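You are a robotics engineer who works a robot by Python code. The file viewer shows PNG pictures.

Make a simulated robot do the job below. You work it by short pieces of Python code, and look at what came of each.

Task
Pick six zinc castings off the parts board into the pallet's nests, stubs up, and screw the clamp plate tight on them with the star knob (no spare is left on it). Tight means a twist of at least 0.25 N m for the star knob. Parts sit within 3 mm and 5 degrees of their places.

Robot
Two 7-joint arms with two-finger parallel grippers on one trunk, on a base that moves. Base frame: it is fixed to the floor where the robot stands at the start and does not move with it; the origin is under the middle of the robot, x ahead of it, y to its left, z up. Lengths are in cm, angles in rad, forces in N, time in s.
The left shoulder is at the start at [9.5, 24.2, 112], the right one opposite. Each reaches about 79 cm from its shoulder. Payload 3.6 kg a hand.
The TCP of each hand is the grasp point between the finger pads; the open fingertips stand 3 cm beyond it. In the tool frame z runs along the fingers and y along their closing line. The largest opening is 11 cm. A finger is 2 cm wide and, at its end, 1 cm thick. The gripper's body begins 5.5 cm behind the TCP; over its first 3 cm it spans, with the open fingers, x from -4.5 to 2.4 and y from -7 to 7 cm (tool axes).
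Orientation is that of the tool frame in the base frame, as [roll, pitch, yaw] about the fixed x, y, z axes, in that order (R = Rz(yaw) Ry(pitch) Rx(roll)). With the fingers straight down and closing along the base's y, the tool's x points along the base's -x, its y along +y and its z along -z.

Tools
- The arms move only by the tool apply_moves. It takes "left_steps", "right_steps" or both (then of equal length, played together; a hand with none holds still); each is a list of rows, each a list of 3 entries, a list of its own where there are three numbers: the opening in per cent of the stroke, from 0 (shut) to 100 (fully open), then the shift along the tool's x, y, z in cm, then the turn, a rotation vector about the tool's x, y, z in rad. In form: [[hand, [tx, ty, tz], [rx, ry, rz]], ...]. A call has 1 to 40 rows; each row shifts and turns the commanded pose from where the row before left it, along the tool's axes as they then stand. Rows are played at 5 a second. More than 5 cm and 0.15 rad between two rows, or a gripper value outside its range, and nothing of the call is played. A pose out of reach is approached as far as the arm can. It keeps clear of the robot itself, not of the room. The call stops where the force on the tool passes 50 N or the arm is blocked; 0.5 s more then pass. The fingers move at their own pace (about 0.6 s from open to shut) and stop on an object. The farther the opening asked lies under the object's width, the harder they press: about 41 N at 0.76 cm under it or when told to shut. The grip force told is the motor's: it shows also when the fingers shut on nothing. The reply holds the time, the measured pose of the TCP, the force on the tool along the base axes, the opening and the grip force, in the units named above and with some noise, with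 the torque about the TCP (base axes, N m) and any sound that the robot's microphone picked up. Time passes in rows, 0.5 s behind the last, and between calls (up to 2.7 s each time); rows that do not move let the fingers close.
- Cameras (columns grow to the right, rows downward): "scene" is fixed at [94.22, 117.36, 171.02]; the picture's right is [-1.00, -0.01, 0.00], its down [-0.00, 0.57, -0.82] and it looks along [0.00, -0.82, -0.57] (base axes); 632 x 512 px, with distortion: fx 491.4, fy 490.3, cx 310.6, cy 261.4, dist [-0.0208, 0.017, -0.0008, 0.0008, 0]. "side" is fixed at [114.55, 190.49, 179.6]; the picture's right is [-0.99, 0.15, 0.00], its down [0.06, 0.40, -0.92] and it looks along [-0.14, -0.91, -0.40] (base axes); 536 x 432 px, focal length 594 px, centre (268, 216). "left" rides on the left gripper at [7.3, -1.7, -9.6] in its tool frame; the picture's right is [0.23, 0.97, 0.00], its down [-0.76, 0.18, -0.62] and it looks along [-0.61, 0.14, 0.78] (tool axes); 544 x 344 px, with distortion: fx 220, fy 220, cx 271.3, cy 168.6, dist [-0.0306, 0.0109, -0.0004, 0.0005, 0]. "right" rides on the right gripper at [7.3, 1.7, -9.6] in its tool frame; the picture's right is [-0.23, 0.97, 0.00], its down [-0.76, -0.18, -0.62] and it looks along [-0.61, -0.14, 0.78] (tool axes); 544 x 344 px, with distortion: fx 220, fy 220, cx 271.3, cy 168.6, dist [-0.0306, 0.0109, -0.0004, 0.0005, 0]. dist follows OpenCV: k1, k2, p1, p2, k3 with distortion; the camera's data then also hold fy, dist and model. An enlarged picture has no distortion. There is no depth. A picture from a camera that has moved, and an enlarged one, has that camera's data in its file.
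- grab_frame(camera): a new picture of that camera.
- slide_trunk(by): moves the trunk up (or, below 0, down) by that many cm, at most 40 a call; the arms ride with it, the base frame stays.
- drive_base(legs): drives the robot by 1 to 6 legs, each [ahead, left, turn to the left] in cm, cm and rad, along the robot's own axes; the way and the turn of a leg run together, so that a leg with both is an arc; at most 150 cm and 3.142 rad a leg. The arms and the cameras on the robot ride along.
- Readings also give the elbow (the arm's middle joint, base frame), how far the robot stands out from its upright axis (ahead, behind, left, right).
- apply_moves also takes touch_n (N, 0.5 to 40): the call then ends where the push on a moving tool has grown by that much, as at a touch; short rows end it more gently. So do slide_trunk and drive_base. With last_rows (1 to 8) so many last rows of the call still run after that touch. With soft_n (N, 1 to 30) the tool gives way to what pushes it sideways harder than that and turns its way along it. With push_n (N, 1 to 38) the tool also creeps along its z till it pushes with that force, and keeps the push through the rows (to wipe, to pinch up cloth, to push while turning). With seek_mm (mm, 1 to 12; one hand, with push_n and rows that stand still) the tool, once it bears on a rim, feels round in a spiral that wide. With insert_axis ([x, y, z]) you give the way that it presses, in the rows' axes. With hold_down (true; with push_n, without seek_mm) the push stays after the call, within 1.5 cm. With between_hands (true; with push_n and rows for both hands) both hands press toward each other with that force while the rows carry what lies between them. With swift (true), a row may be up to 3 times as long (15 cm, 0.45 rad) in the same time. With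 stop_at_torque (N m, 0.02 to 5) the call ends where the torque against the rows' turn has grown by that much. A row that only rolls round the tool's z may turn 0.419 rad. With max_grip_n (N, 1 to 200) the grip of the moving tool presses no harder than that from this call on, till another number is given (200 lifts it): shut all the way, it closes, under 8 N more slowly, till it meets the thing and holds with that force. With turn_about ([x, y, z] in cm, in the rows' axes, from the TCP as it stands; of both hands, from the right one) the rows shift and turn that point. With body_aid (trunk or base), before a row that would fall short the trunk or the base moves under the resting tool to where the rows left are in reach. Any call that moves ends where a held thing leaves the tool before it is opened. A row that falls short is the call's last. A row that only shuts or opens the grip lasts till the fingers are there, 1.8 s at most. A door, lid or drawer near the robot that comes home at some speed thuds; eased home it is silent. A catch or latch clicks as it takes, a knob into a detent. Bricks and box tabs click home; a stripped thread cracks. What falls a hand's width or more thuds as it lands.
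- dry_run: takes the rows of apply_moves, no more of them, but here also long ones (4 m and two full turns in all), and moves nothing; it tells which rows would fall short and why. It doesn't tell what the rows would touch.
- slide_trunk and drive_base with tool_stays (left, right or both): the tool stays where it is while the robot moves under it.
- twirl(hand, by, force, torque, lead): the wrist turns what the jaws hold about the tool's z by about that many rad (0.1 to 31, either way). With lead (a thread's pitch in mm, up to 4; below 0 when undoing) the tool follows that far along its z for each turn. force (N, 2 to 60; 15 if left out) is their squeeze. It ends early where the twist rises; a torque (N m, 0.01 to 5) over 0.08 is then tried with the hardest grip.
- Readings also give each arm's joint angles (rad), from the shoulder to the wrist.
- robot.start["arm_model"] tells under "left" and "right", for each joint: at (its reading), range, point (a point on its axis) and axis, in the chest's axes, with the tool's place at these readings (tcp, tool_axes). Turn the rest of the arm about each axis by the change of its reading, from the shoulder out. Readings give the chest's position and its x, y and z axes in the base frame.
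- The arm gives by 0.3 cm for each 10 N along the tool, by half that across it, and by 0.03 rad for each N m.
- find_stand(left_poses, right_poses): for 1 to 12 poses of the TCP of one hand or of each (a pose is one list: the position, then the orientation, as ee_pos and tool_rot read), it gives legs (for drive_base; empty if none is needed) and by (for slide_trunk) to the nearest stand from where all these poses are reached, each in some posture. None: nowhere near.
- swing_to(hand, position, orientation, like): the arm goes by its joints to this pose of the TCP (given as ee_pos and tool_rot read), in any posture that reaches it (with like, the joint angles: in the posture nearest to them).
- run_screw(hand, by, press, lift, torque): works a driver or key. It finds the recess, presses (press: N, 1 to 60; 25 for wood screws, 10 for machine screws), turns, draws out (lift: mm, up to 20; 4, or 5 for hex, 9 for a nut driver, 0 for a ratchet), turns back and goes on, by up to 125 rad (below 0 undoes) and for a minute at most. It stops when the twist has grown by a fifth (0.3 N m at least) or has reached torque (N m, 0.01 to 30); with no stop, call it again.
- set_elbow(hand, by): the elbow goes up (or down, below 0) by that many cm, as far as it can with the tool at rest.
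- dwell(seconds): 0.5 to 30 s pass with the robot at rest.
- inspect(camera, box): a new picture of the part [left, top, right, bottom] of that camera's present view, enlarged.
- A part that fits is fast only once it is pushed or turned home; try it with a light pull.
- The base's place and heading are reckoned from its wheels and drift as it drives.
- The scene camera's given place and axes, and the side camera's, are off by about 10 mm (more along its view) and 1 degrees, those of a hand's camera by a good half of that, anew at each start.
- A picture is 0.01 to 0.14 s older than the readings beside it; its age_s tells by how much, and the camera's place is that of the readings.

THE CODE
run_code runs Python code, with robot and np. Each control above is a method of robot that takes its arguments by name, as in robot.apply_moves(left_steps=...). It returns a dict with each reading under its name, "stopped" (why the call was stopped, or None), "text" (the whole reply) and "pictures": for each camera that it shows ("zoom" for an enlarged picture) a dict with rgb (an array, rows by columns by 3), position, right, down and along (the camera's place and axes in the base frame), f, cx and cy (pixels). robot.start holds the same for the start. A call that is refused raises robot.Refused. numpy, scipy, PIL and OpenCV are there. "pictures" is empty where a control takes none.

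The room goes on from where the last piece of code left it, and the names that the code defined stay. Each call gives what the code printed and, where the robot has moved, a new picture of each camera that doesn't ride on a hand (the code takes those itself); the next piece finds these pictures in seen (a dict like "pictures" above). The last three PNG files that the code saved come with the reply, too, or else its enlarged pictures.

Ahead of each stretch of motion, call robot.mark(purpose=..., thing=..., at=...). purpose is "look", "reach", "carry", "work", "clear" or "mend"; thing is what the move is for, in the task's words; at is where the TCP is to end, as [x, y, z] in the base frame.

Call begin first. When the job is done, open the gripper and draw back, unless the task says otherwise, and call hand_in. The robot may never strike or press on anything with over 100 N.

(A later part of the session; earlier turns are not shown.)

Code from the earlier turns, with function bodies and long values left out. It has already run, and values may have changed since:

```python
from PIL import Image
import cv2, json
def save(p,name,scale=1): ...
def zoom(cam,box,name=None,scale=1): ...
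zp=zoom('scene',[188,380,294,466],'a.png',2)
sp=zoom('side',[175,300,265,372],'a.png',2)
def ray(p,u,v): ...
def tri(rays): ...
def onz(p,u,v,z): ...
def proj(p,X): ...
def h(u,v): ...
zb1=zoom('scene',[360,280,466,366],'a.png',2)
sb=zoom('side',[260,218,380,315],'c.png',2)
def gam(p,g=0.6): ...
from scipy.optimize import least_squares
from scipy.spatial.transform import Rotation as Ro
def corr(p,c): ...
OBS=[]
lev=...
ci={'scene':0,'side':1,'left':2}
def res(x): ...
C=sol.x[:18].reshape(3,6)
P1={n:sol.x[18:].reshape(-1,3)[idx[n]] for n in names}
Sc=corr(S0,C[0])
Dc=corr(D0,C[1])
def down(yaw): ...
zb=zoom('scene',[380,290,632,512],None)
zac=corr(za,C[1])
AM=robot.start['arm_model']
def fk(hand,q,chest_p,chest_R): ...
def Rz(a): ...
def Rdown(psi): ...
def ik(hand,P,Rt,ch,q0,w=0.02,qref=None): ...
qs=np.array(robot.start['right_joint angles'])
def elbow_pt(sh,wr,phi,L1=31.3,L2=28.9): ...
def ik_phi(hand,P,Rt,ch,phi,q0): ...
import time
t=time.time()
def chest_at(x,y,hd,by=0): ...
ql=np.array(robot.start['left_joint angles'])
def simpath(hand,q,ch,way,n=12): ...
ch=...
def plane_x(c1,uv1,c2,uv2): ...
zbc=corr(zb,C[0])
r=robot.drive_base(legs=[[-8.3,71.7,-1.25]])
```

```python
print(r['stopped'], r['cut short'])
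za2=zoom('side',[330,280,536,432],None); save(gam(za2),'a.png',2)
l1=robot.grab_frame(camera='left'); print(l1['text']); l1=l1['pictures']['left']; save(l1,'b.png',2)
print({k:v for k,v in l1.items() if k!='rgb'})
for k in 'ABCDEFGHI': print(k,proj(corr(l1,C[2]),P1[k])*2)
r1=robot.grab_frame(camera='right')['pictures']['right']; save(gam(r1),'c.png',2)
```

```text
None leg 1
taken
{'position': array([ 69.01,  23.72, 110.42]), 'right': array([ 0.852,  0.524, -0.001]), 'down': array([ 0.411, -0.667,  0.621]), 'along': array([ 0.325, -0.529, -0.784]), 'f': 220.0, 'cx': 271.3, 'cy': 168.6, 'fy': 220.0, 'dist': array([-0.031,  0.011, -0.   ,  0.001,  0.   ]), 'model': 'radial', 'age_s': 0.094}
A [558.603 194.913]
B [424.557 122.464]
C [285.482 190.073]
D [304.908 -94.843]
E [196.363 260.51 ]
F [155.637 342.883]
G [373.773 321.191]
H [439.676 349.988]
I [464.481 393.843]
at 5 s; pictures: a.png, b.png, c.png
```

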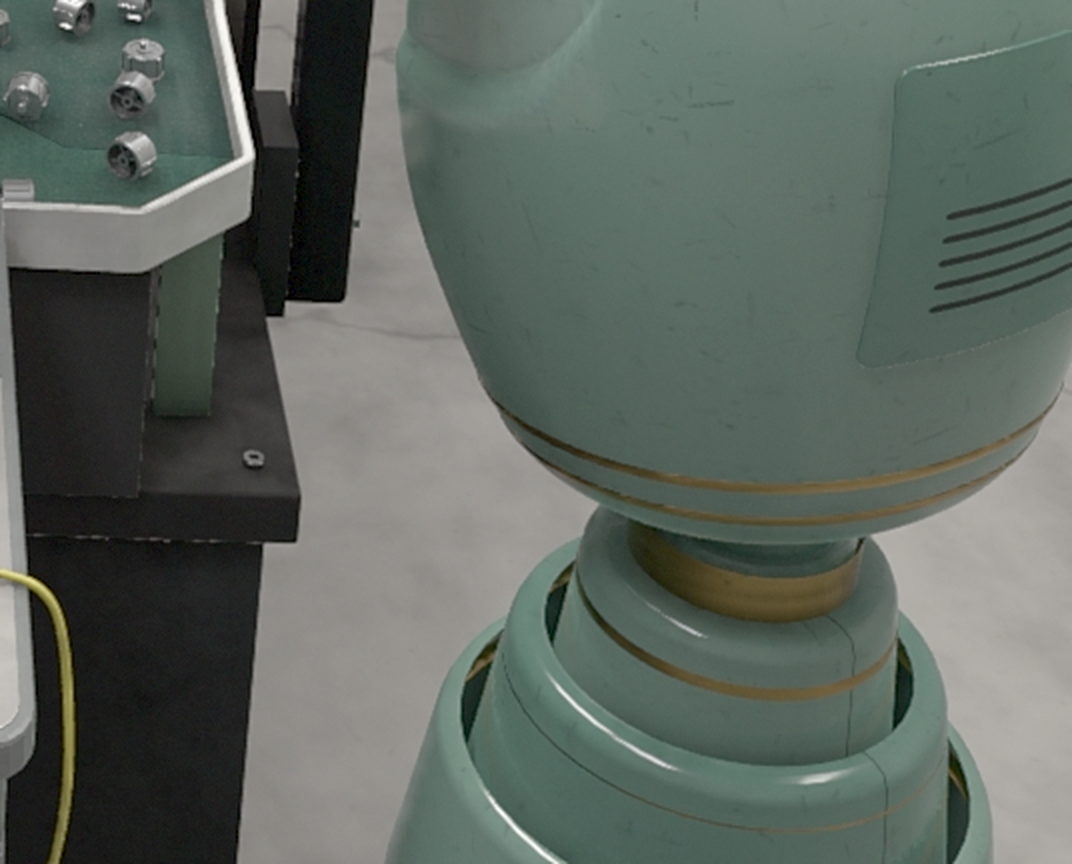

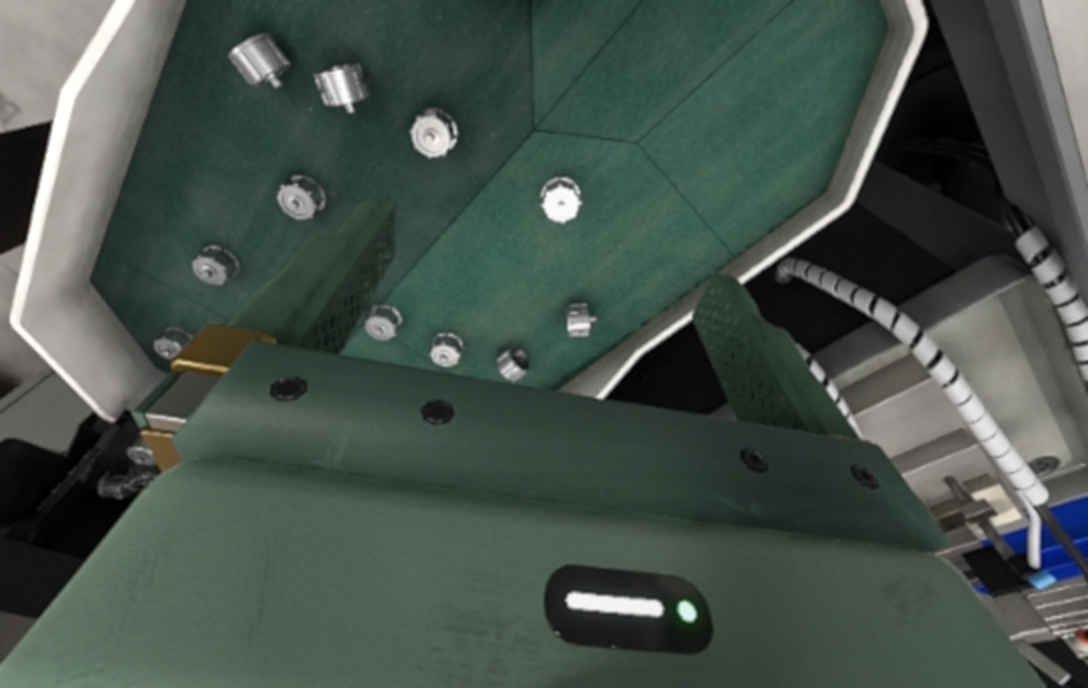

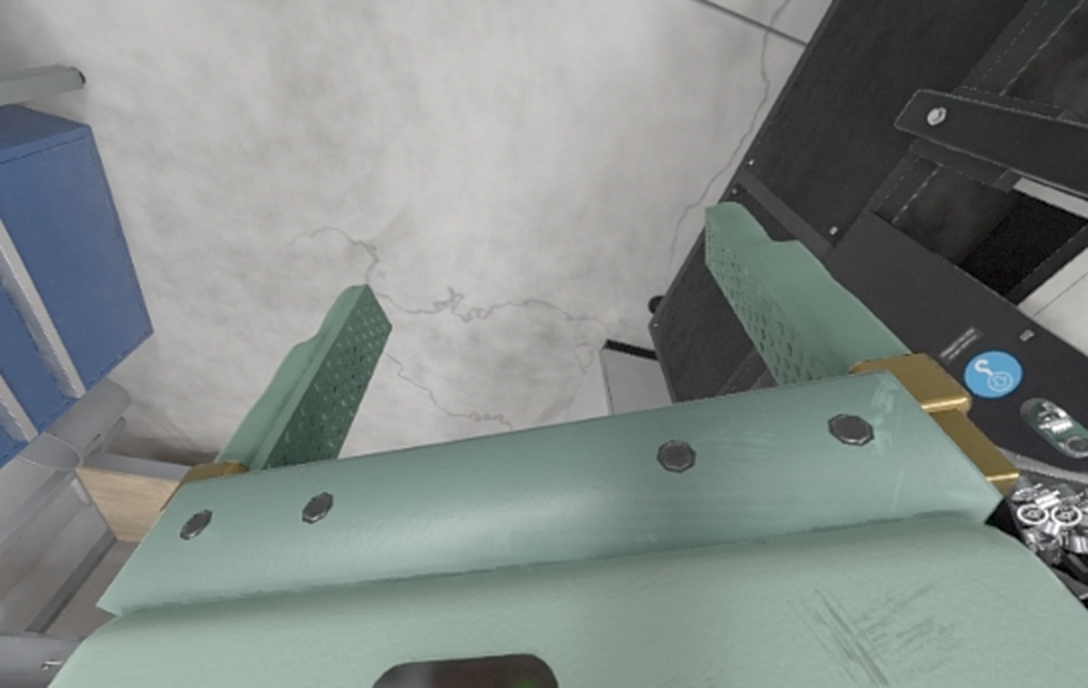

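```python
import os,glob
def zat(cam,base,X,w=91):
    uv=proj(base,X); H,W=base['rgb'].shape[:2]; hh=w*H/W
    l=float(np.clip(uv[0]-w/2,0,W-w)); t=float(np.clip(uv[1]-hh/2,0,H-hh))
    return zoom(cam,[int(l),int(t),int(l)+int(w),int(t)+int(round(hh))])
def mosaic(items,name,half=100,sc=2,cols=3,g=1.0):
    # items: (label,pic,(u,v) centre,list of polylines)
    tiles=[]
    for it in items:
        lab,p,uv=it[:3]; u0,v0=int(round(uv[0]))-half,int(round(uv[1]))-half
        im=cv2.copyMakeBorder(gam(p,g)['rgb'],600,600,600,600,cv2.BORDER_CONSTANT)[v0+600:v0+600+2*half,u0+600:u0+600+2*half]
        im=cv2.resize(im,None,fx=sc,fy=sc,interpolation=cv2.INTER_CUBIC)
        if len(it)>3:
            for pl in it[3]:
                for a in ((np.atleast_2d(pl)-[u0,v0]+.5)*sc-.5): cv2.circle(im,(int(round(a[0]*16)),int(round(a[1]*16))),14,(255,0,0),-1,cv2.LINE_AA,4)
        cv2.putText(im,lab,(4,16),0,0.55,(255,255,0),1); tiles.append(im)
    while len(tiles)%cols: tiles.append(np.zeros_like(tiles[0]))
    Image.fromarray(np.vstack([np.hstack(tiles[i:i+cols]) for i in range(0,len(tiles),cols)])).save(name)
    T=tiles[0].shape[0]
    def back(x,y):
        i=int(y//T)*cols+int(x//T); it=items[i]
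        return it[0],it[1],((x%T+.5)/sc-.5+int(round(it[2][0]))-half,(y%T+.5)/sc-.5+int(round(it[2][1]))-half)
    return back
l1c=corr(l1,C[2]); Z1={}
off=np.array([0.8,-0.2,0])
for k in ['A','B','C','E','G','H','seam','seam2']: Z1[k]=zat('left',l1c,P1[k]+off)
bk=mosaic([(k,p,proj(corr(p,C[2]),P1[k]+off)) for k,p in Z1.items()],'a.png')
print([p['position'] for p in Z1.values()],[p['along'].tolist() for p in Z1.values()])
```

```text
[array([ 69.01,  23.72, 110.42]), array([ 69.01,  23.72, 110.42]), array([ 69.01,  23.72, 110.42]), array([ 69.01,  23.72, 110.42]), array([ 69.01,  23.72, 110.42]), array([ 69.01,  23.72, 110.42]), array([ 69.01,  23.72, 110.42]), array([ 69.01,  23.72, 110.42])] [[0.3251, -0.5291, -0.7838], [0.3251, -0.5291, -0.7838], [0.3251, -0.5291, -0.7838], [0.3251, -0.5291, -0.7838], [0.3251, -0.5291, -0.7838], [0.3251, -0.5291, -0.7838], [0.3251, -0.5291, -0.7838], [0.3251, -0.5291, -0.7838]]
at 5 s; pictures: a.png
```

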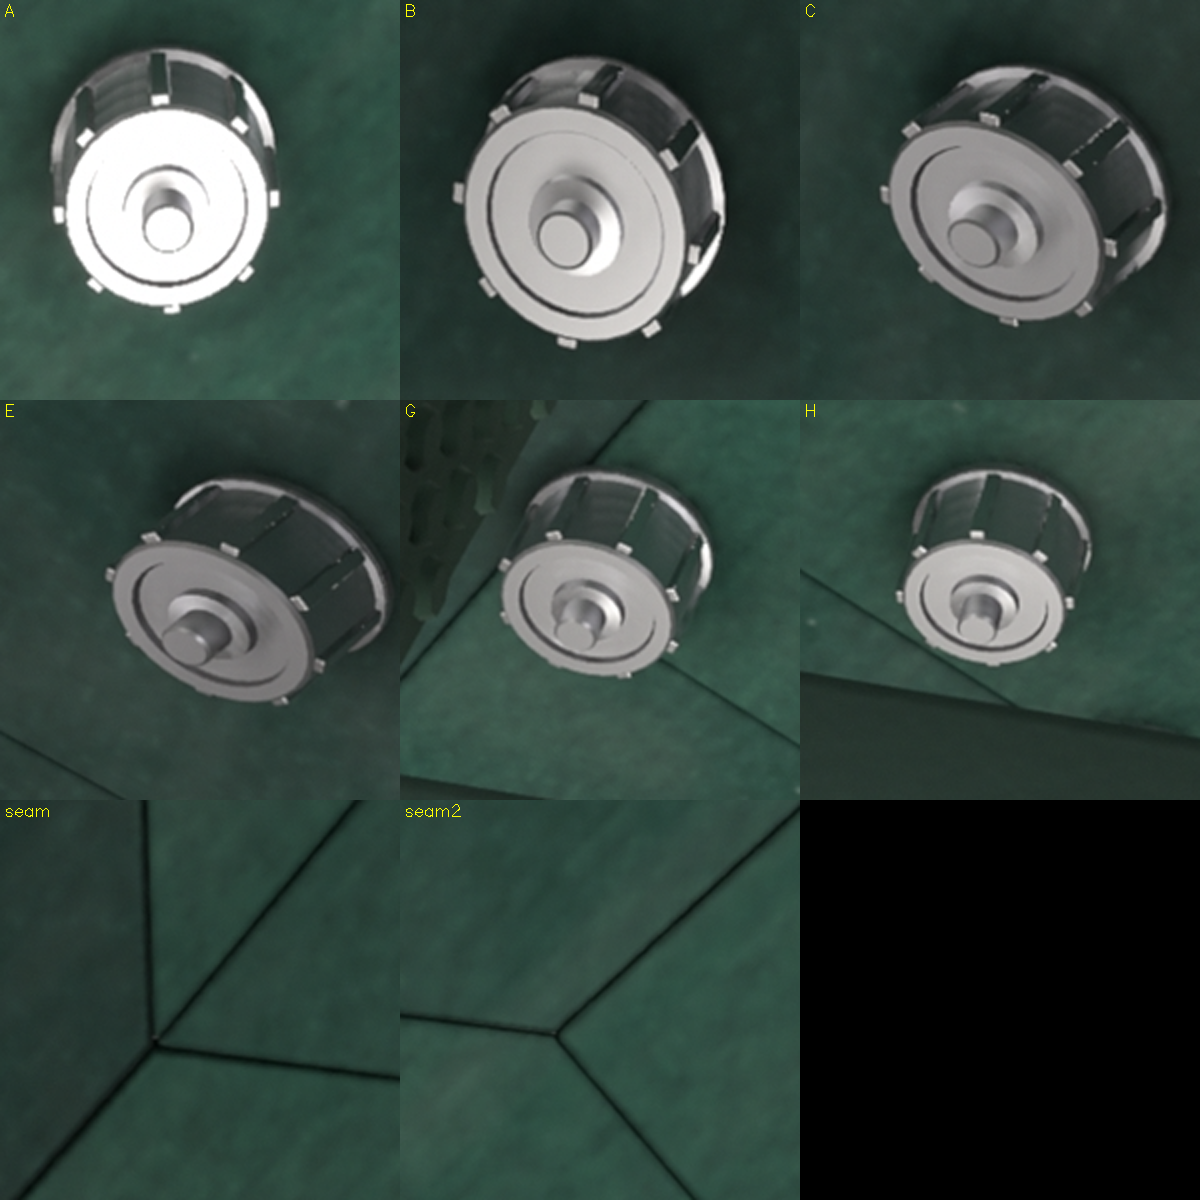

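```python
LO=[] # left observations: (name,view id,pic,uv,sigma px)
for xy in [(168,229),(565,240),(974,244),(187,643),(575,633),(978,627),(156,1042),(555,1034)]:
    k,p,uv=bk(*xy); LO.append((k,'v1',p,uv,1.0))
ribs={}
for k,L in {'A':[(160,99),(239,124),(275,198),(246,272),(172,308),(95,284),(58,214),(85,136)],'B':[(589,100),(669,158),(694,254),(652,328),(567,343),(487,287),(458,192),(500,114)],
 'C':[(990,119),(1073,168),(1111,247),(1084,308),(1009,321),(885,194),(911,130)],'G':[(553,536),(625,548),(672,595),(672,646),(504,565)],'H':[(977,535),(1040,555),(1070,602),(1052,647),(900,597),(920,552)]}.items():
    ribs[k]=[bk(*xy)[1:] for xy in L]
f1=zoom('left',[140,85,231,143]); f2=zoom('left',[325,125,416,183])
Image.fromarray(cv2.resize(np.vstack([gam(f1,.5)['rgb'],gam(f2,.5)['rgb']]),None,fx=2,fy=2,interpolation=cv2.INTER_CUBIC)).save('a.png')
robot.mark(purpose='reach',thing='first zinc casting',at=[72.9,17.3,97.7])
r=robot.slide_trunk(by=-3); print(r['text']); last=r
```

```text
t: 5.6
left_ee_pos: [73.0, 17.33, 97.64]
left_tool_rot: [-3.141, 0.001, 1.893]
left_force: [-1.0, 0.2, 0.2]
left_wrist_torque: [-0.02, 0.02, 0.01]
left_gripper_width: 11.0
left_grasp_force: 0.0
left_joint angles: [2.089, 0.885, -1.681, 1.827, 2.421, -1.99, 1.595]
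left_elbow: [86.89, 42.5, 114.77]
right_ee_pos: [-7.31, 12.28, 103.86]
right_tool_rot: [-3.141, 0.002, 1.891]
right_force: [0.1, 0.2, -0.3]
right_wrist_torque: [0.01, 0.03, 0.0]
right_gripper_width: 11.0
right_grasp_force: 0.1
right_joint angles: [1.958, 0.01, 1.203, 1.991, 0.421, 2.33, 0.213]
right_elbow: [20.16, 10.41, 114.5]
trunk travel left (down, up): [-20.7, 55.6]
robot x, y, heading: [32.77, 58.56, -1.247]
stands out: [56.6, 27.8, 53.3, 59.8]
chest position: [35.86, 49.8, 109.48]
chest axes: [[0.3062, -0.9206, -0.2425], [0.9489, 0.3156, 0.0001], [0.0765, -0.2301, 0.9702]]
at 6 s; pictures: scene, side, a.png
```

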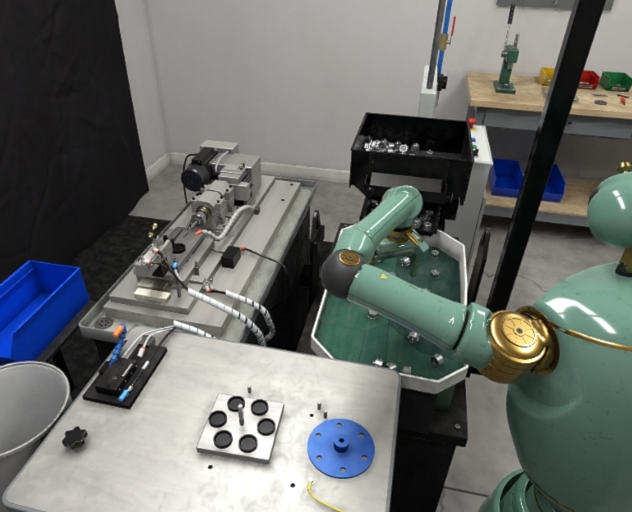

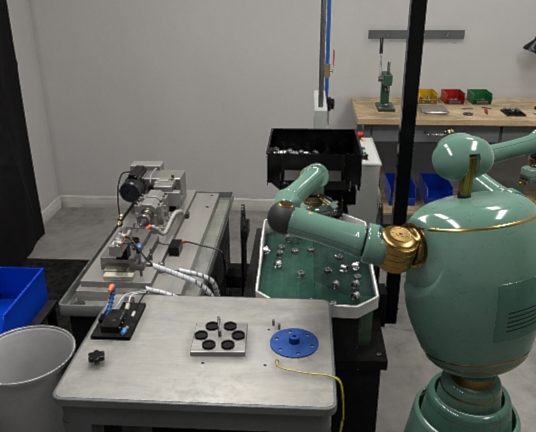

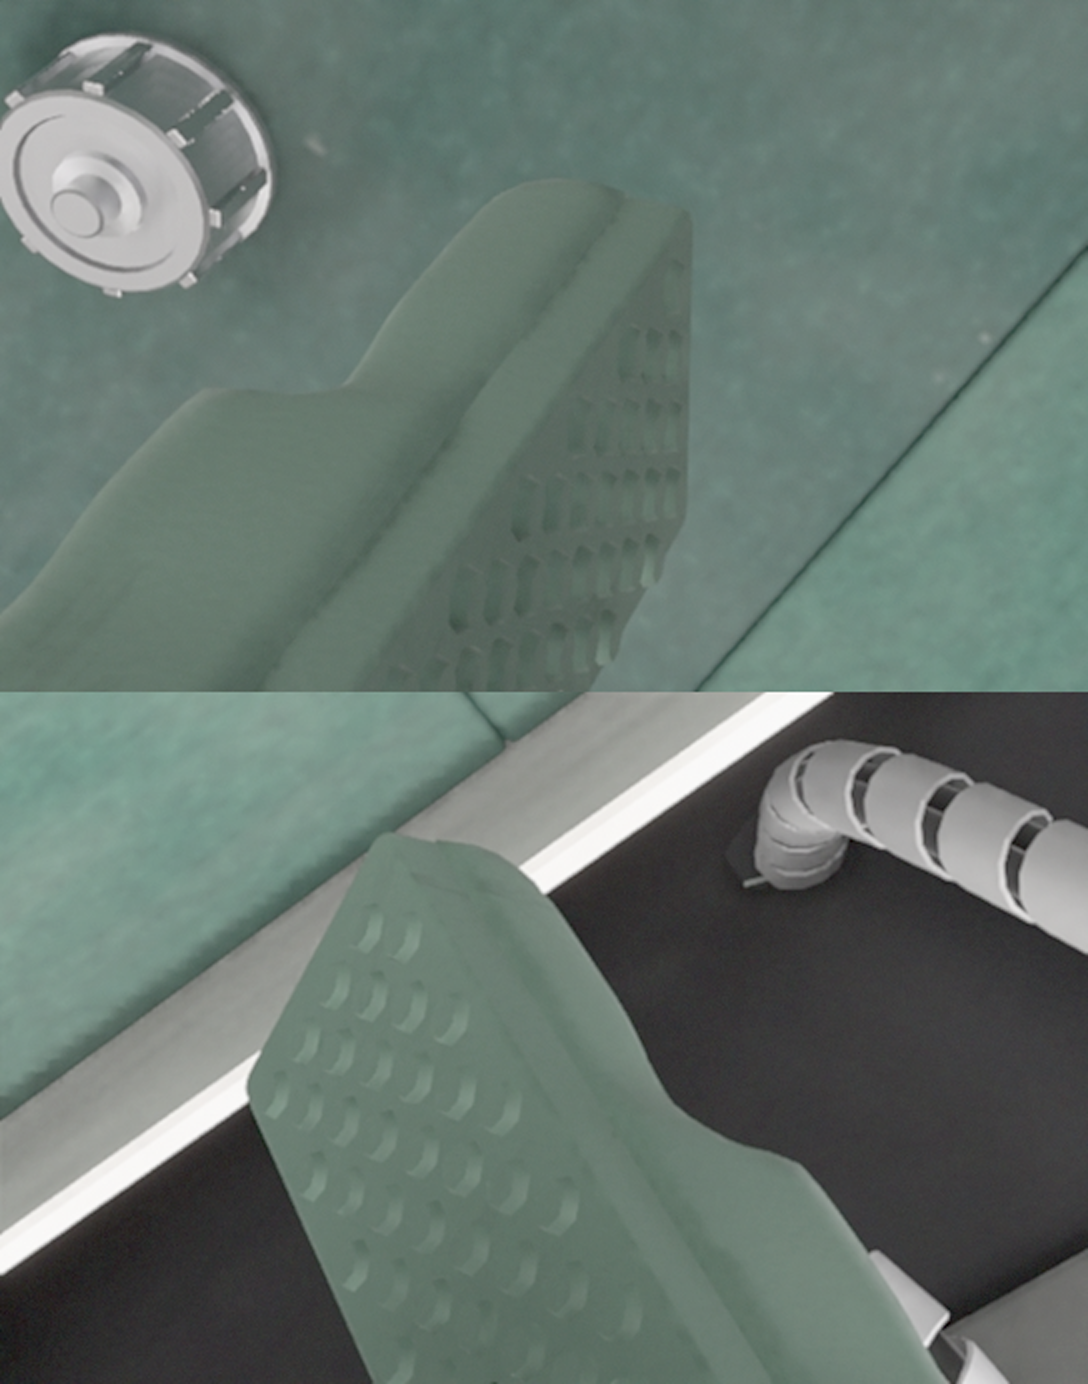

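```python
def pose(r,hand='left'): return np.array(r[hand+'_ee_pos'],float), Ro.from_euler('xyz',r[hand+'_tool_rot']).as_matrix()
def row(p0,R0,p1,R1,g): return [float(g),(R0.T@(np.array(p1)-p0)).tolist(),Ro.from_matrix(R0.T@R1).as_rotvec().tolist()]
p,Rt=pose(last)
for k,dz,ps in [('G',1.7,-1.3),('H',1.7,-1.3),('E',1.7,-1.3),('D',1.7,-1.3),('n5',3.3,-.4),('n5',10,-.4),('n2',3.3,-.4),('n3',3.3,-.4),('hub',2,0)]:
    print(k,robot.dry_run(left_steps=[row(p,Rt,P1[k]+off+[0,0,dz],Rdown(ps),40)])['text'])
l2=robot.grab_frame(camera='left')['pictures']['left']; l2c=corr(l2,C[2]); Z2={}
off=np.array([0.8,-1.0,0])
for k in ['A','B','C','E','G','H','seam','seam2']: Z2[k]=zat('left',l2c,P1[k]+off)
bk=mosaic([(k,p,proj(corr(p,C[2]),P1[k]+off)) for k,p in Z2.items()],'a.png')
```

```text
G every row is in reach
H every row is in reach
E every row is in reach
D every row is in reach
n5 every row is in reach
n5 every row is in reach
n2 every row is in reach
n3 every row is in reach
hub every row is in reach
at 6 s; pictures: scene, side, a.png
```

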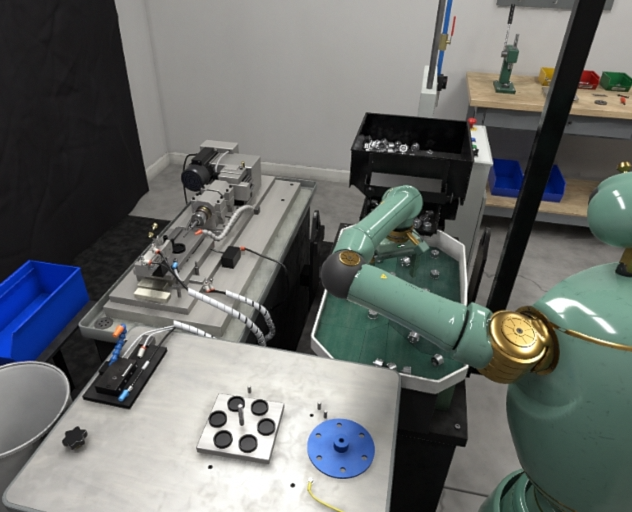

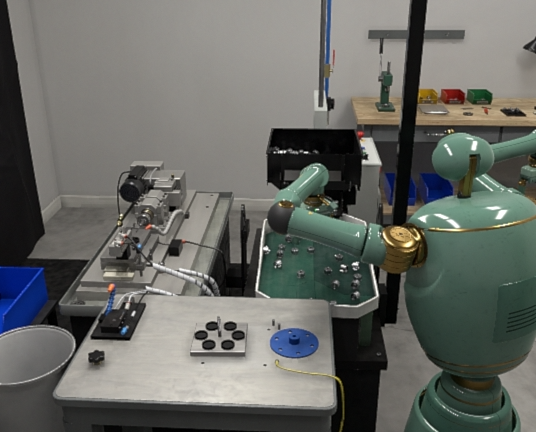

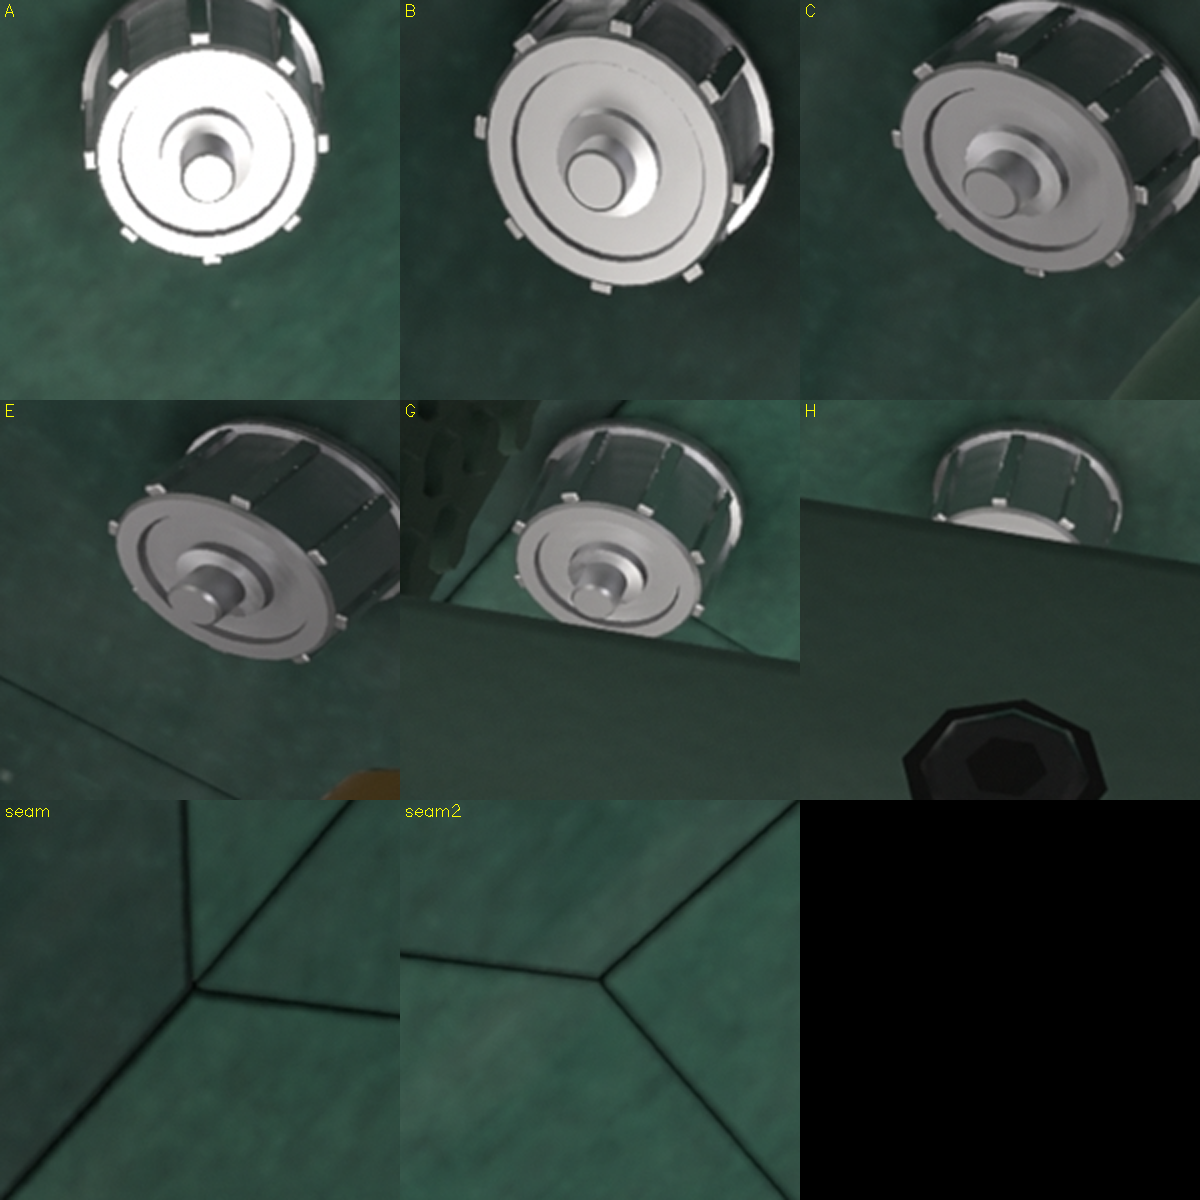

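```python
for xy in [(208,177.5),(594,180),(990,192.5),(193,603),(591,599),(194,986),(600,978)]:
    k,p,uv=bk(*xy); LO.append((k,'v2',p,uv,1.0))
for o in OBS:
    if o[1]=='left': LO.append((o[0],'v0',o[2],o[3],1.0))
FO=[o for o in OBS if o[1]!='left' and o[0] not in('wall','hop4','tab_br','tab_fl','postbot','standcorner')]
# nominal mount of the left camera in the tool frame
pp,RR=pose(last); MT=RR.T@(l2['position']-pp); MR=RR.T@np.stack([l2['right'],l2['down'],l2['along']],1); print(MT,MR.T)
def intool(p):
    q=dict(p); q['position']=MT; q['right'],q['down'],q['along']=MR.T; return q
TO=[(1,-5.5,intool(f1),h(693,207)),(-1,-5.5,intool(f1),h(686,522)),(1,5.5,intool(f2),h(380,137)),(-1,5.5,intool(f2),h(244,390))]
frame_of={'v0':0}  # others: present odometry frame
def drifted(p,d,c=np.array([65,15,0.])):
    q=dict(p);Rm=Rz(d[2]); q['position']=Rm@(p['position']-c)+c+[d[0],d[1],0]
    for a in('right','down','along'): q[a]=Rm@p[a]
    return q
PW=dict(P1); CC=C.copy(); VC={}
def BA(verbose=True):
    global PW,CC,VC,DR,TIP
    names=sorted({o[0] for o in FO}|{o[0] for o in LO}); idx={n:i for i,n in enumerate(names)}
    views=sorted({o[1] for o in LO}); vi={v:i for i,v in enumerate(views)}; nv=len(views)
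    def un(x): return x[:18].reshape(3,6),x[18:21],x[21:24],x[24:24+6*nv].reshape(nv,6),x[24+6*nv:].reshape(-1,3)
    def camp(p,base):
        q=dict(p)
        for a in('position','right','down','along'): q[a]=base[a]
        return q
    def res(x,rep=False):
        C,dr,tp,V,X=un(x); r=[]; ca={}
        for k,c,p,uv,sg in FO:
            if c not in ca: ca[c]=corr(p,C[ci[c]])
            e=proj(camp(p,ca[c]),X[idx[k]])-uv; r+=list(e/sg)
            if rep and np.abs(e/sg).max()>2: print('  res',k,c,e)
        for k,v,p,uv,sg in LO:
            if v not in ca:
                q=corr(p,C[2]+V[vi[v]]); ca[v]=drifted(q,dr) if v=='v0' else q
            e=proj(camp(p,ca[v]),X[idx[k]])-uv; r+=list(e/sg)
            if rep and np.abs(e/sg).max()>2: print('  res',k,v,e)
        for sx,y,p,uv in TO:
            e=proj(corr(p,C[2]),[sx*tp[0],y+np.sign(y)*tp[2],tp[1]])-uv; r+=list(e/2)
            if rep: print('  tip',e)
        r+=[(tp[0]-1)/.2,(tp[1]-3)/.1,tp[2]/.05]
        for g in lev:
            z=np.array([X[idx[k],2] for k in g]); r+=list((z-z.mean())/0.01)
        s=np.array([.7,.7,1.3,.012,.012,.012])
        r+=list(C[0]/s/1.5)+list(C[1]/s/1.5)+list(C[2]/(s*.55))+list(dr/[1.5,1.5,.03])+list((V/[.04,.04,.04,.001,.001,.001]).ravel())
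        return np.array(r)
    x0=np.concatenate([CC.ravel(),[0,0,0],[1,3,0]]+[VC.get(v,np.zeros(6)) for v in views]+[PW[n] for n in names])
    s=least_squares(res,x0,loss='soft_l1',f_scale=2,x_scale='jac',max_nfev=30)
    CC,DR,TIP,V,X=un(s.x); VC={v:V[vi[v]] for v in views}; PW.update({n:X[idx[n]] for n in names})
    sd=np.sqrt(np.diag(np.linalg.pinv(s.jac.T@s.jac))); S=un(sd)
    if verbose:
        res(s.x,True); print('cost',s.cost,'\n',CC,'\nsd mount',S[0][2],'drift',DR,'tip',TIP)
        for n in names:
            if len(n)==1 or n in('seam','studtop','hub','thole','knob') or n[0]=='n': print(n,PW[n],S[4][idx[n]])
t=time.time();BA();print(time.time()-t)
def lc(p,v=None): return corr(p,CC[2]+(VC[v] if v else 0))
def ribang(k,L,v=None,dz=-0.62):
    pts=np.array([onz(lc(p,v),*uv,PW[k][2]+dz) for p,uv in L])[:,:2]-PW[k][:2]
    a=np.arctan2(pts[:,1],pts[:,0]); return np.degrees(np.angle(np.exp(8j*a).mean())/8),np.linalg.norm(pts,axis=1)
for k in ribs: print(k,ribang(k,ribs[k],'v1'))
```

```text
[ 7.381 -1.713 -9.836] [[ 0.227  0.974 -0.001]
 [-0.762  0.177 -0.623]
 [-0.607  0.142  0.782]]
  tip [0.021 0.84 ]
  tip [ 0.256 -1.08 ]
  tip [ 0.534 -0.33 ]
  tip [-0.821  1.127]
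cost 17.965693608140178 
 [[-0.509  1.527  1.278  0.004  0.014 -0.012]
 [ 0.004  0.287  0.787  0.006 -0.002  0.005]
 [-0.409  0.463 -0.415  0.001 -0.004  0.   ]] 
sd mount [0.058 0.084 0.167 0.003 0.003 0.002] drift [ 0.07  -1.033  0.003] tip [ 0.957  2.973 -0.035]
A [75.981 13.848 81.433] [0.102 0.116 0.307]
B [66.315 13.267 81.429] [0.077 0.121 0.307]
C [59.756  4.184 81.431] [0.114 0.19  0.307]
D [57.494 19.399 81.431] [0.122 0.11  0.307]
E [55.019 -5.174 81.43 ] [0.156 0.268 0.307]
F [ 52.669 -16.321  81.431] [0.184 0.369 0.307]
G [68.57  -3.556 81.43 ] [0.099 0.253 0.307]
H [74.626 -3.493 81.431] [0.116 0.252 0.307]
I [78.876 -7.364 81.43 ] [0.145 0.291 0.307]
hub [87.407 59.315 86.939] [0.194 0.344 0.304]
knob [138.868  59.265  86.996] [0.626 0.496 0.469]
n0 [108.743  50.708  87.109] [0.348 0.302 0.303]
n1 [103.834  51.565  87.109] [0.309 0.303 0.303]
n2 [102.109  56.249  87.108] [0.297 0.331 0.303]
n3 [105.31   60.069  87.109] [0.324 0.358 0.303]
n4 [110.217  59.219  87.109] [0.363 0.356 0.303]
n5 [111.933  54.546  87.109] [0.375 0.327 0.303]
seam [71.967 16.82  79.102] [0.083 0.102 0.32 ]
studtop [107.039  55.383  91.858] [0.336 0.336 0.285]
thole [93.091 51.669 84.542] [0.227 0.296 0.317]
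4.736151456832886
A (np.float64(-8.936513035523502), array([1.329, 1.322, 1.303, 1.263, 1.252, 1.264, 1.299, 1.322]))
B (np.float64(17.288658880595882), array([1.314, 1.32 , 1.302, 1.285, 1.287, 1.283, 1.297, 1.303]))
C (np.float64(17.09145008165802), array([1.321, 1.336, 1.319, 1.278, 1.277, 1.286, 1.302]))
G (np.float64(-3.875865255634059), array([1.287, 1.31 , 1.288, 1.295, 1.29 ]))
H (np.float64(-15.720646498961425), array([1.291, 1.313, 1.296, 1.315, 1.295, 1.28 ]))
at 6 s; pictures: none, as the robot has not moved
```

```python
from scipy.ndimage import map_coordinates,gaussian_filter
def circ(c,rad,z=None,n=40,a0=0,a1=2*np.pi):
    a=np.linspace(a0,a1,n,endpoint=False); return np.stack([c[0]+rad*np.cos(a),c[1]+rad*np.sin(a),np.full(n,c[2] if z is None else z)],1)
def sc_(p): return corr(p,CC[0])
def sd_(p): return corr(p,CC[1])
def ring_from(p,uv_far,uv_near,c):
    # radius and height of a level circle round the axis c from its far and near points
    def f(x):
        return [np.linalg.norm(onz(p,*uv,x[1])[:2]-c[:2])-x[0] for uv in (uv_far,uv_near)]
    return least_squares(f,[1,c[2]]).x
def z_at(p,uv,c,rad,z0): return least_squares(lambda x:[np.linalg.norm(onz(p,*uv,x[0])[:2]-c[:2])-rad],[z0]).x[0]
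it=[]
zb_=PW['seam'][2]
for k in 'AB':
    c=PW[k]; M=[circ(c,1.36,zb_),circ(c,1.22,c[2]-0.55),circ(c,.27,n=14)]
    q=sc_(zb1); it.append((k,zb1,proj(q,c-[0,0,1]),[proj(q,m) for m in M]))
c=PW['B'];q=sd_(sb); it.append((k,sb,proj(q,c-[0,0,1]),[proj(q,m) for m in M]))
it+= [a[:3] for a in it]
mosaic(it,'a.png',half=45,sc=5,g=.7)
it=[]
c=PW['n3']; M=[circ(c,1.85),circ(c,1.6),circ(c,1.45,c[2]-.7)]
for p,q in((zp,sc_(zp)),(sp,sd_(sp))): it.append(('n3',p,proj(q,c),[proj(q,m) for m in M]))
it+= [a[:3] for a in it]
mosaic(it,'b.png',half=70,sc=4,g=.45,cols=2)
```

```text
at 6 s; pictures: a.png, b.png
```

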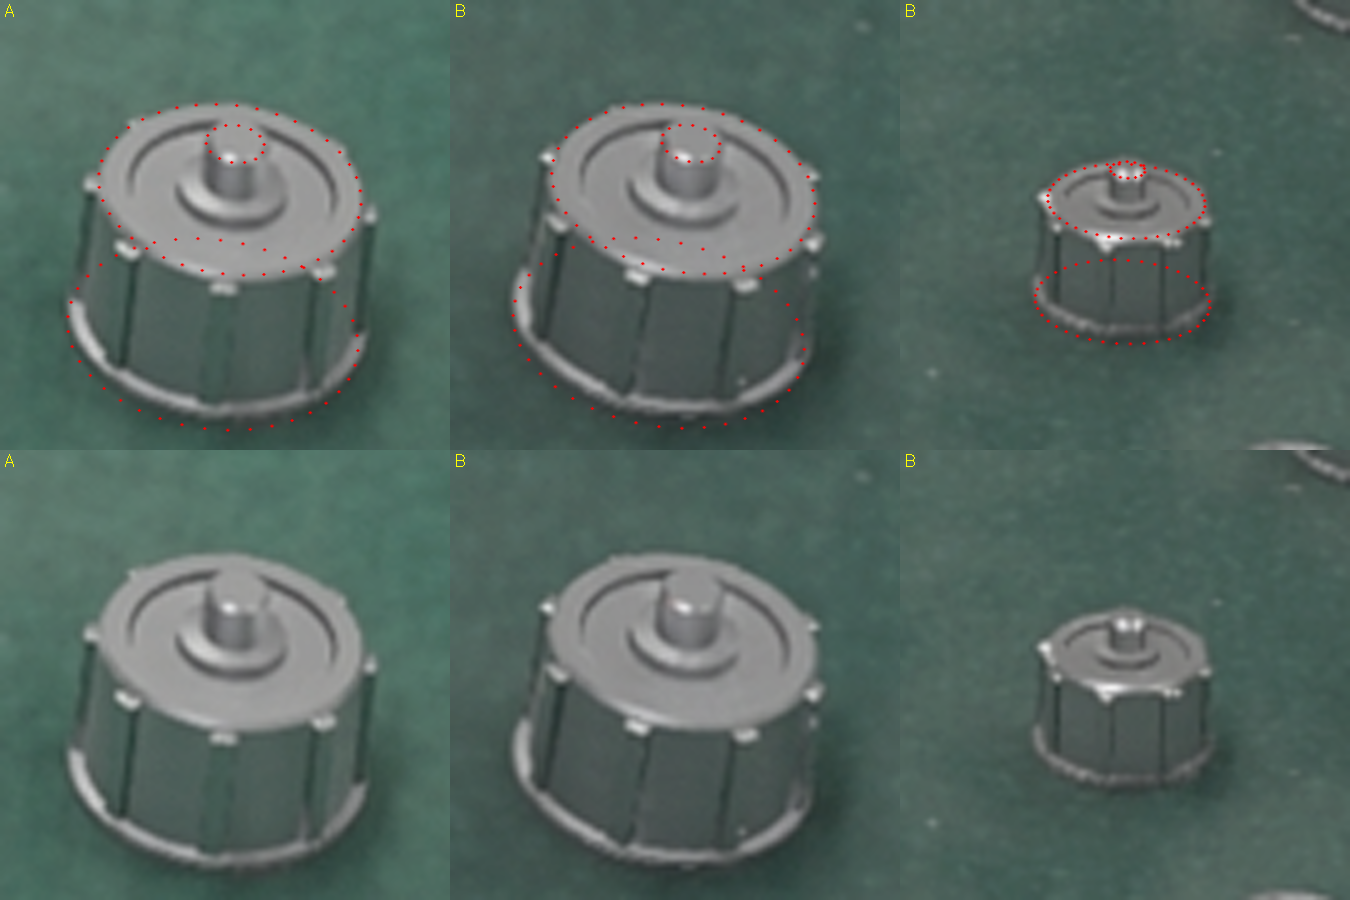

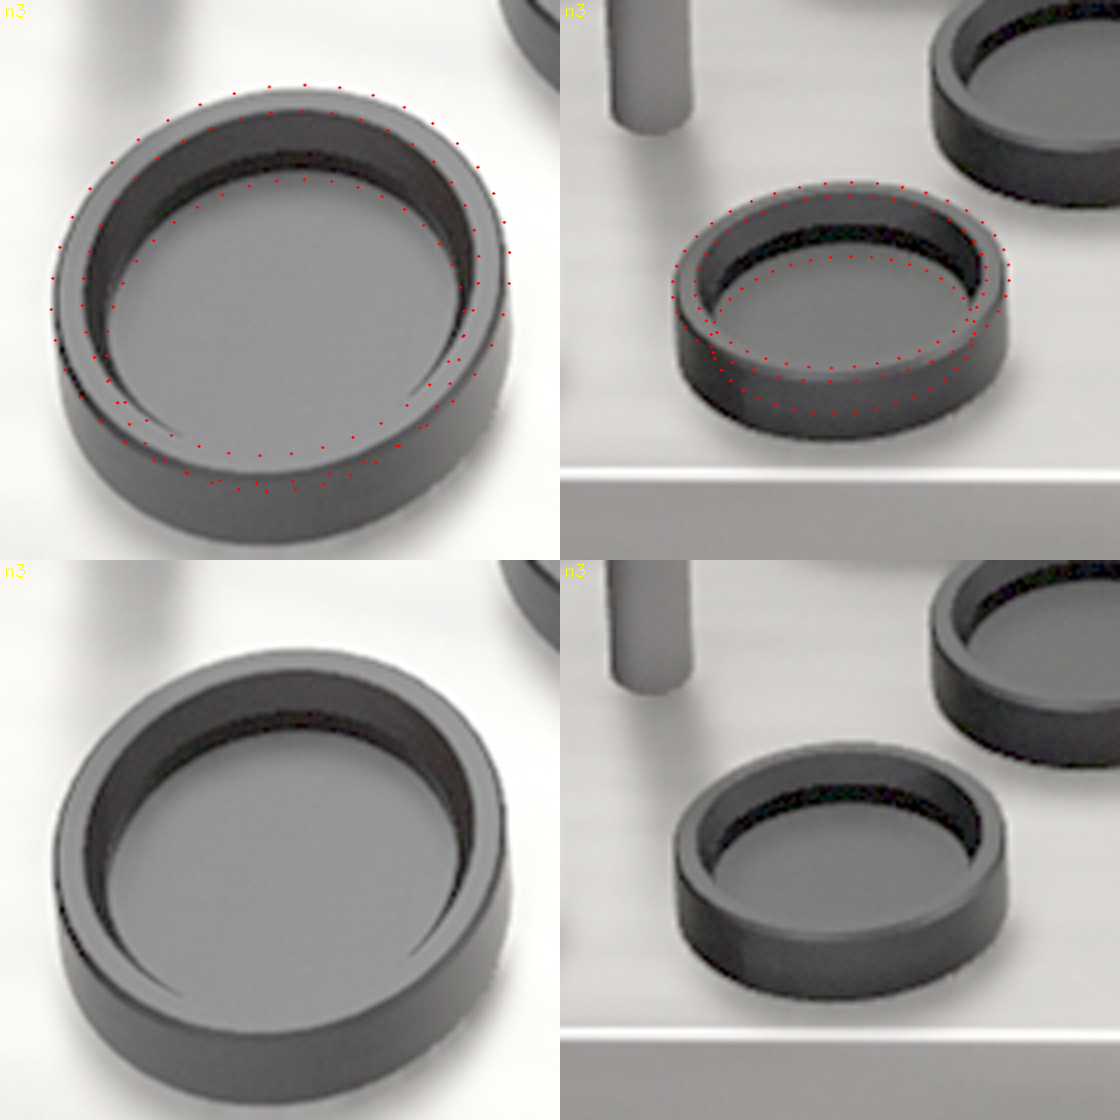

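```python
from scipy.interpolate import PchipInterpolator
from scipy.spatial.transform import Slerp
def psi_of(Rt): return np.arctan2(-Rt[0,1],Rt[1,1])
def bez(pts,n=200):
    pts=np.array(pts,float)
    from scipy.interpolate import BSpline
    k=min(3,len(pts)-1); kn=np.r_[np.zeros(k),np.linspace(0,1,len(pts)-k+1),np.ones(k)]
    return BSpline(kn,pts,k)(np.linspace(0,1,n))
GR={'left':100.,'right':100.}
def plan(ctrl,psi=None,g=None,vmax=4.0,hand='left',nmin=2,gspan=(0,.8),rspan=(0,1),start=None):
    p,Rt=start or pose(last,hand); cur=bez([p]+list(ctrl)); s=np.r_[0,np.cumsum(np.linalg.norm(np.diff(cur,axis=0),axis=1))]
    R1=Rt if psi is None else (Rdown(psi) if np.isscalar(psi) else psi); rv=Ro.from_matrix(Rt.T@R1).as_rotvec()
    n=max(nmin,int(np.ceil(s[-1]/vmax*1.35)),int(np.ceil(np.linalg.norm(rv)/0.135*1.35/(rspan[1]-rspan[0]))))
    tt=(np.arange(n)+.5)/n; v=np.clip(np.minimum(tt,1-tt)/.25,0,1); u=np.cumsum(v)/v.sum()
    g0=GR[hand]; g=g0 if g is None else g; rows=[]; pa,Ra=p,Rt; pts=[]
    for ui in u:
        pb=np.array([np.interp(ui*s[-1],s,cur[:,j]) for j in range(3)])
        Rb=Rt@Ro.from_rotvec(rv*np.clip((ui-rspan[0])/(rspan[1]-rspan[0]),0,1)).as_matrix()
        rows.append(row(pa,Ra,pb,Rb,g0+(g-g0)*np.clip((ui-gspan[0])/(gspan[1]-gspan[0]),0,1))); pa,Ra=pb,Rb; pts.append(pb)
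    plan.pts=np.array(pts); plan.end=(pa,Ra)
    return rows
def brief(r,hand='left'):
    skip=('right_' if hand=='left' else 'left_','chest axes','stands out','trunk travel')
    print(' | '.join(l for l in r['text'].split('\n') if not l.startswith(skip)), '| STOP:',r['stopped'])
def do(rows,hand='left',**kw):
    global last
    last=robot.apply_moves(**{hand+'_steps':rows},**kw); GR[hand]=rows[-1][0]; brief(last,hand); return last
def still(g,n=1): return [[float(g),[0,0,0],[0,0,0]]]*n
def graspz(k): return PW[k][2]-2.27+0.8+2.97
tgt=np.r_[PW['A'][:2],graspz('A')+3]
robot.mark(purpose='reach',thing='first zinc casting',at=(tgt-[0,0,3]).tolist())
do(plan([tgt+[0,0,4],tgt],psi=np.radians(-76.4),g=37,vmax=3))
def look(keys,name='a.png',half=100,sc=2,cols=3,g=1.):
    base=robot.grab_frame(camera='left')['pictures']['left']; b=lc(base); it=[]
    for k in keys:
        uv=proj(b,PW[k])
        if not(5<uv[0]<539 and 5<uv[1]<260): continue
        p=zat('left',b,PW[k]); c=proj(lc(p),PW[k]); it.append((k,p,c,[c]))
    look.base=base; look.items=it
    return mosaic(it,name,half,sc,cols,g)
bk=look(['A','B','C','seam','seam2','H']); save(look.base,'b.png',2)
```

```text
t: 8.0 | left_ee_pos: [75.96, 14.02, 86.13] | left_tool_rot: [-3.14, -0.002, 1.811] | left_force: [0.0, -0.4, 0.0] | left_wrist_torque: [0.02, 0.02, 0.02] | left_gripper_width: 4.09 | left_grasp_force: 0.0 | left_joint angles: [1.78, 0.845, -1.641, 1.655, 2.093, -1.782, 1.285] | left_elbow: [87.2, 40.68, 107.88] | left joints allow a turn about the tool's z of: [4.712, -2.094] | robot x, y, heading: [32.77, 58.55, -1.247] | chest position: [35.86, 49.76, 109.4] | STOP: None
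at 8 s; pictures: scene, side, a.png, b.png
```

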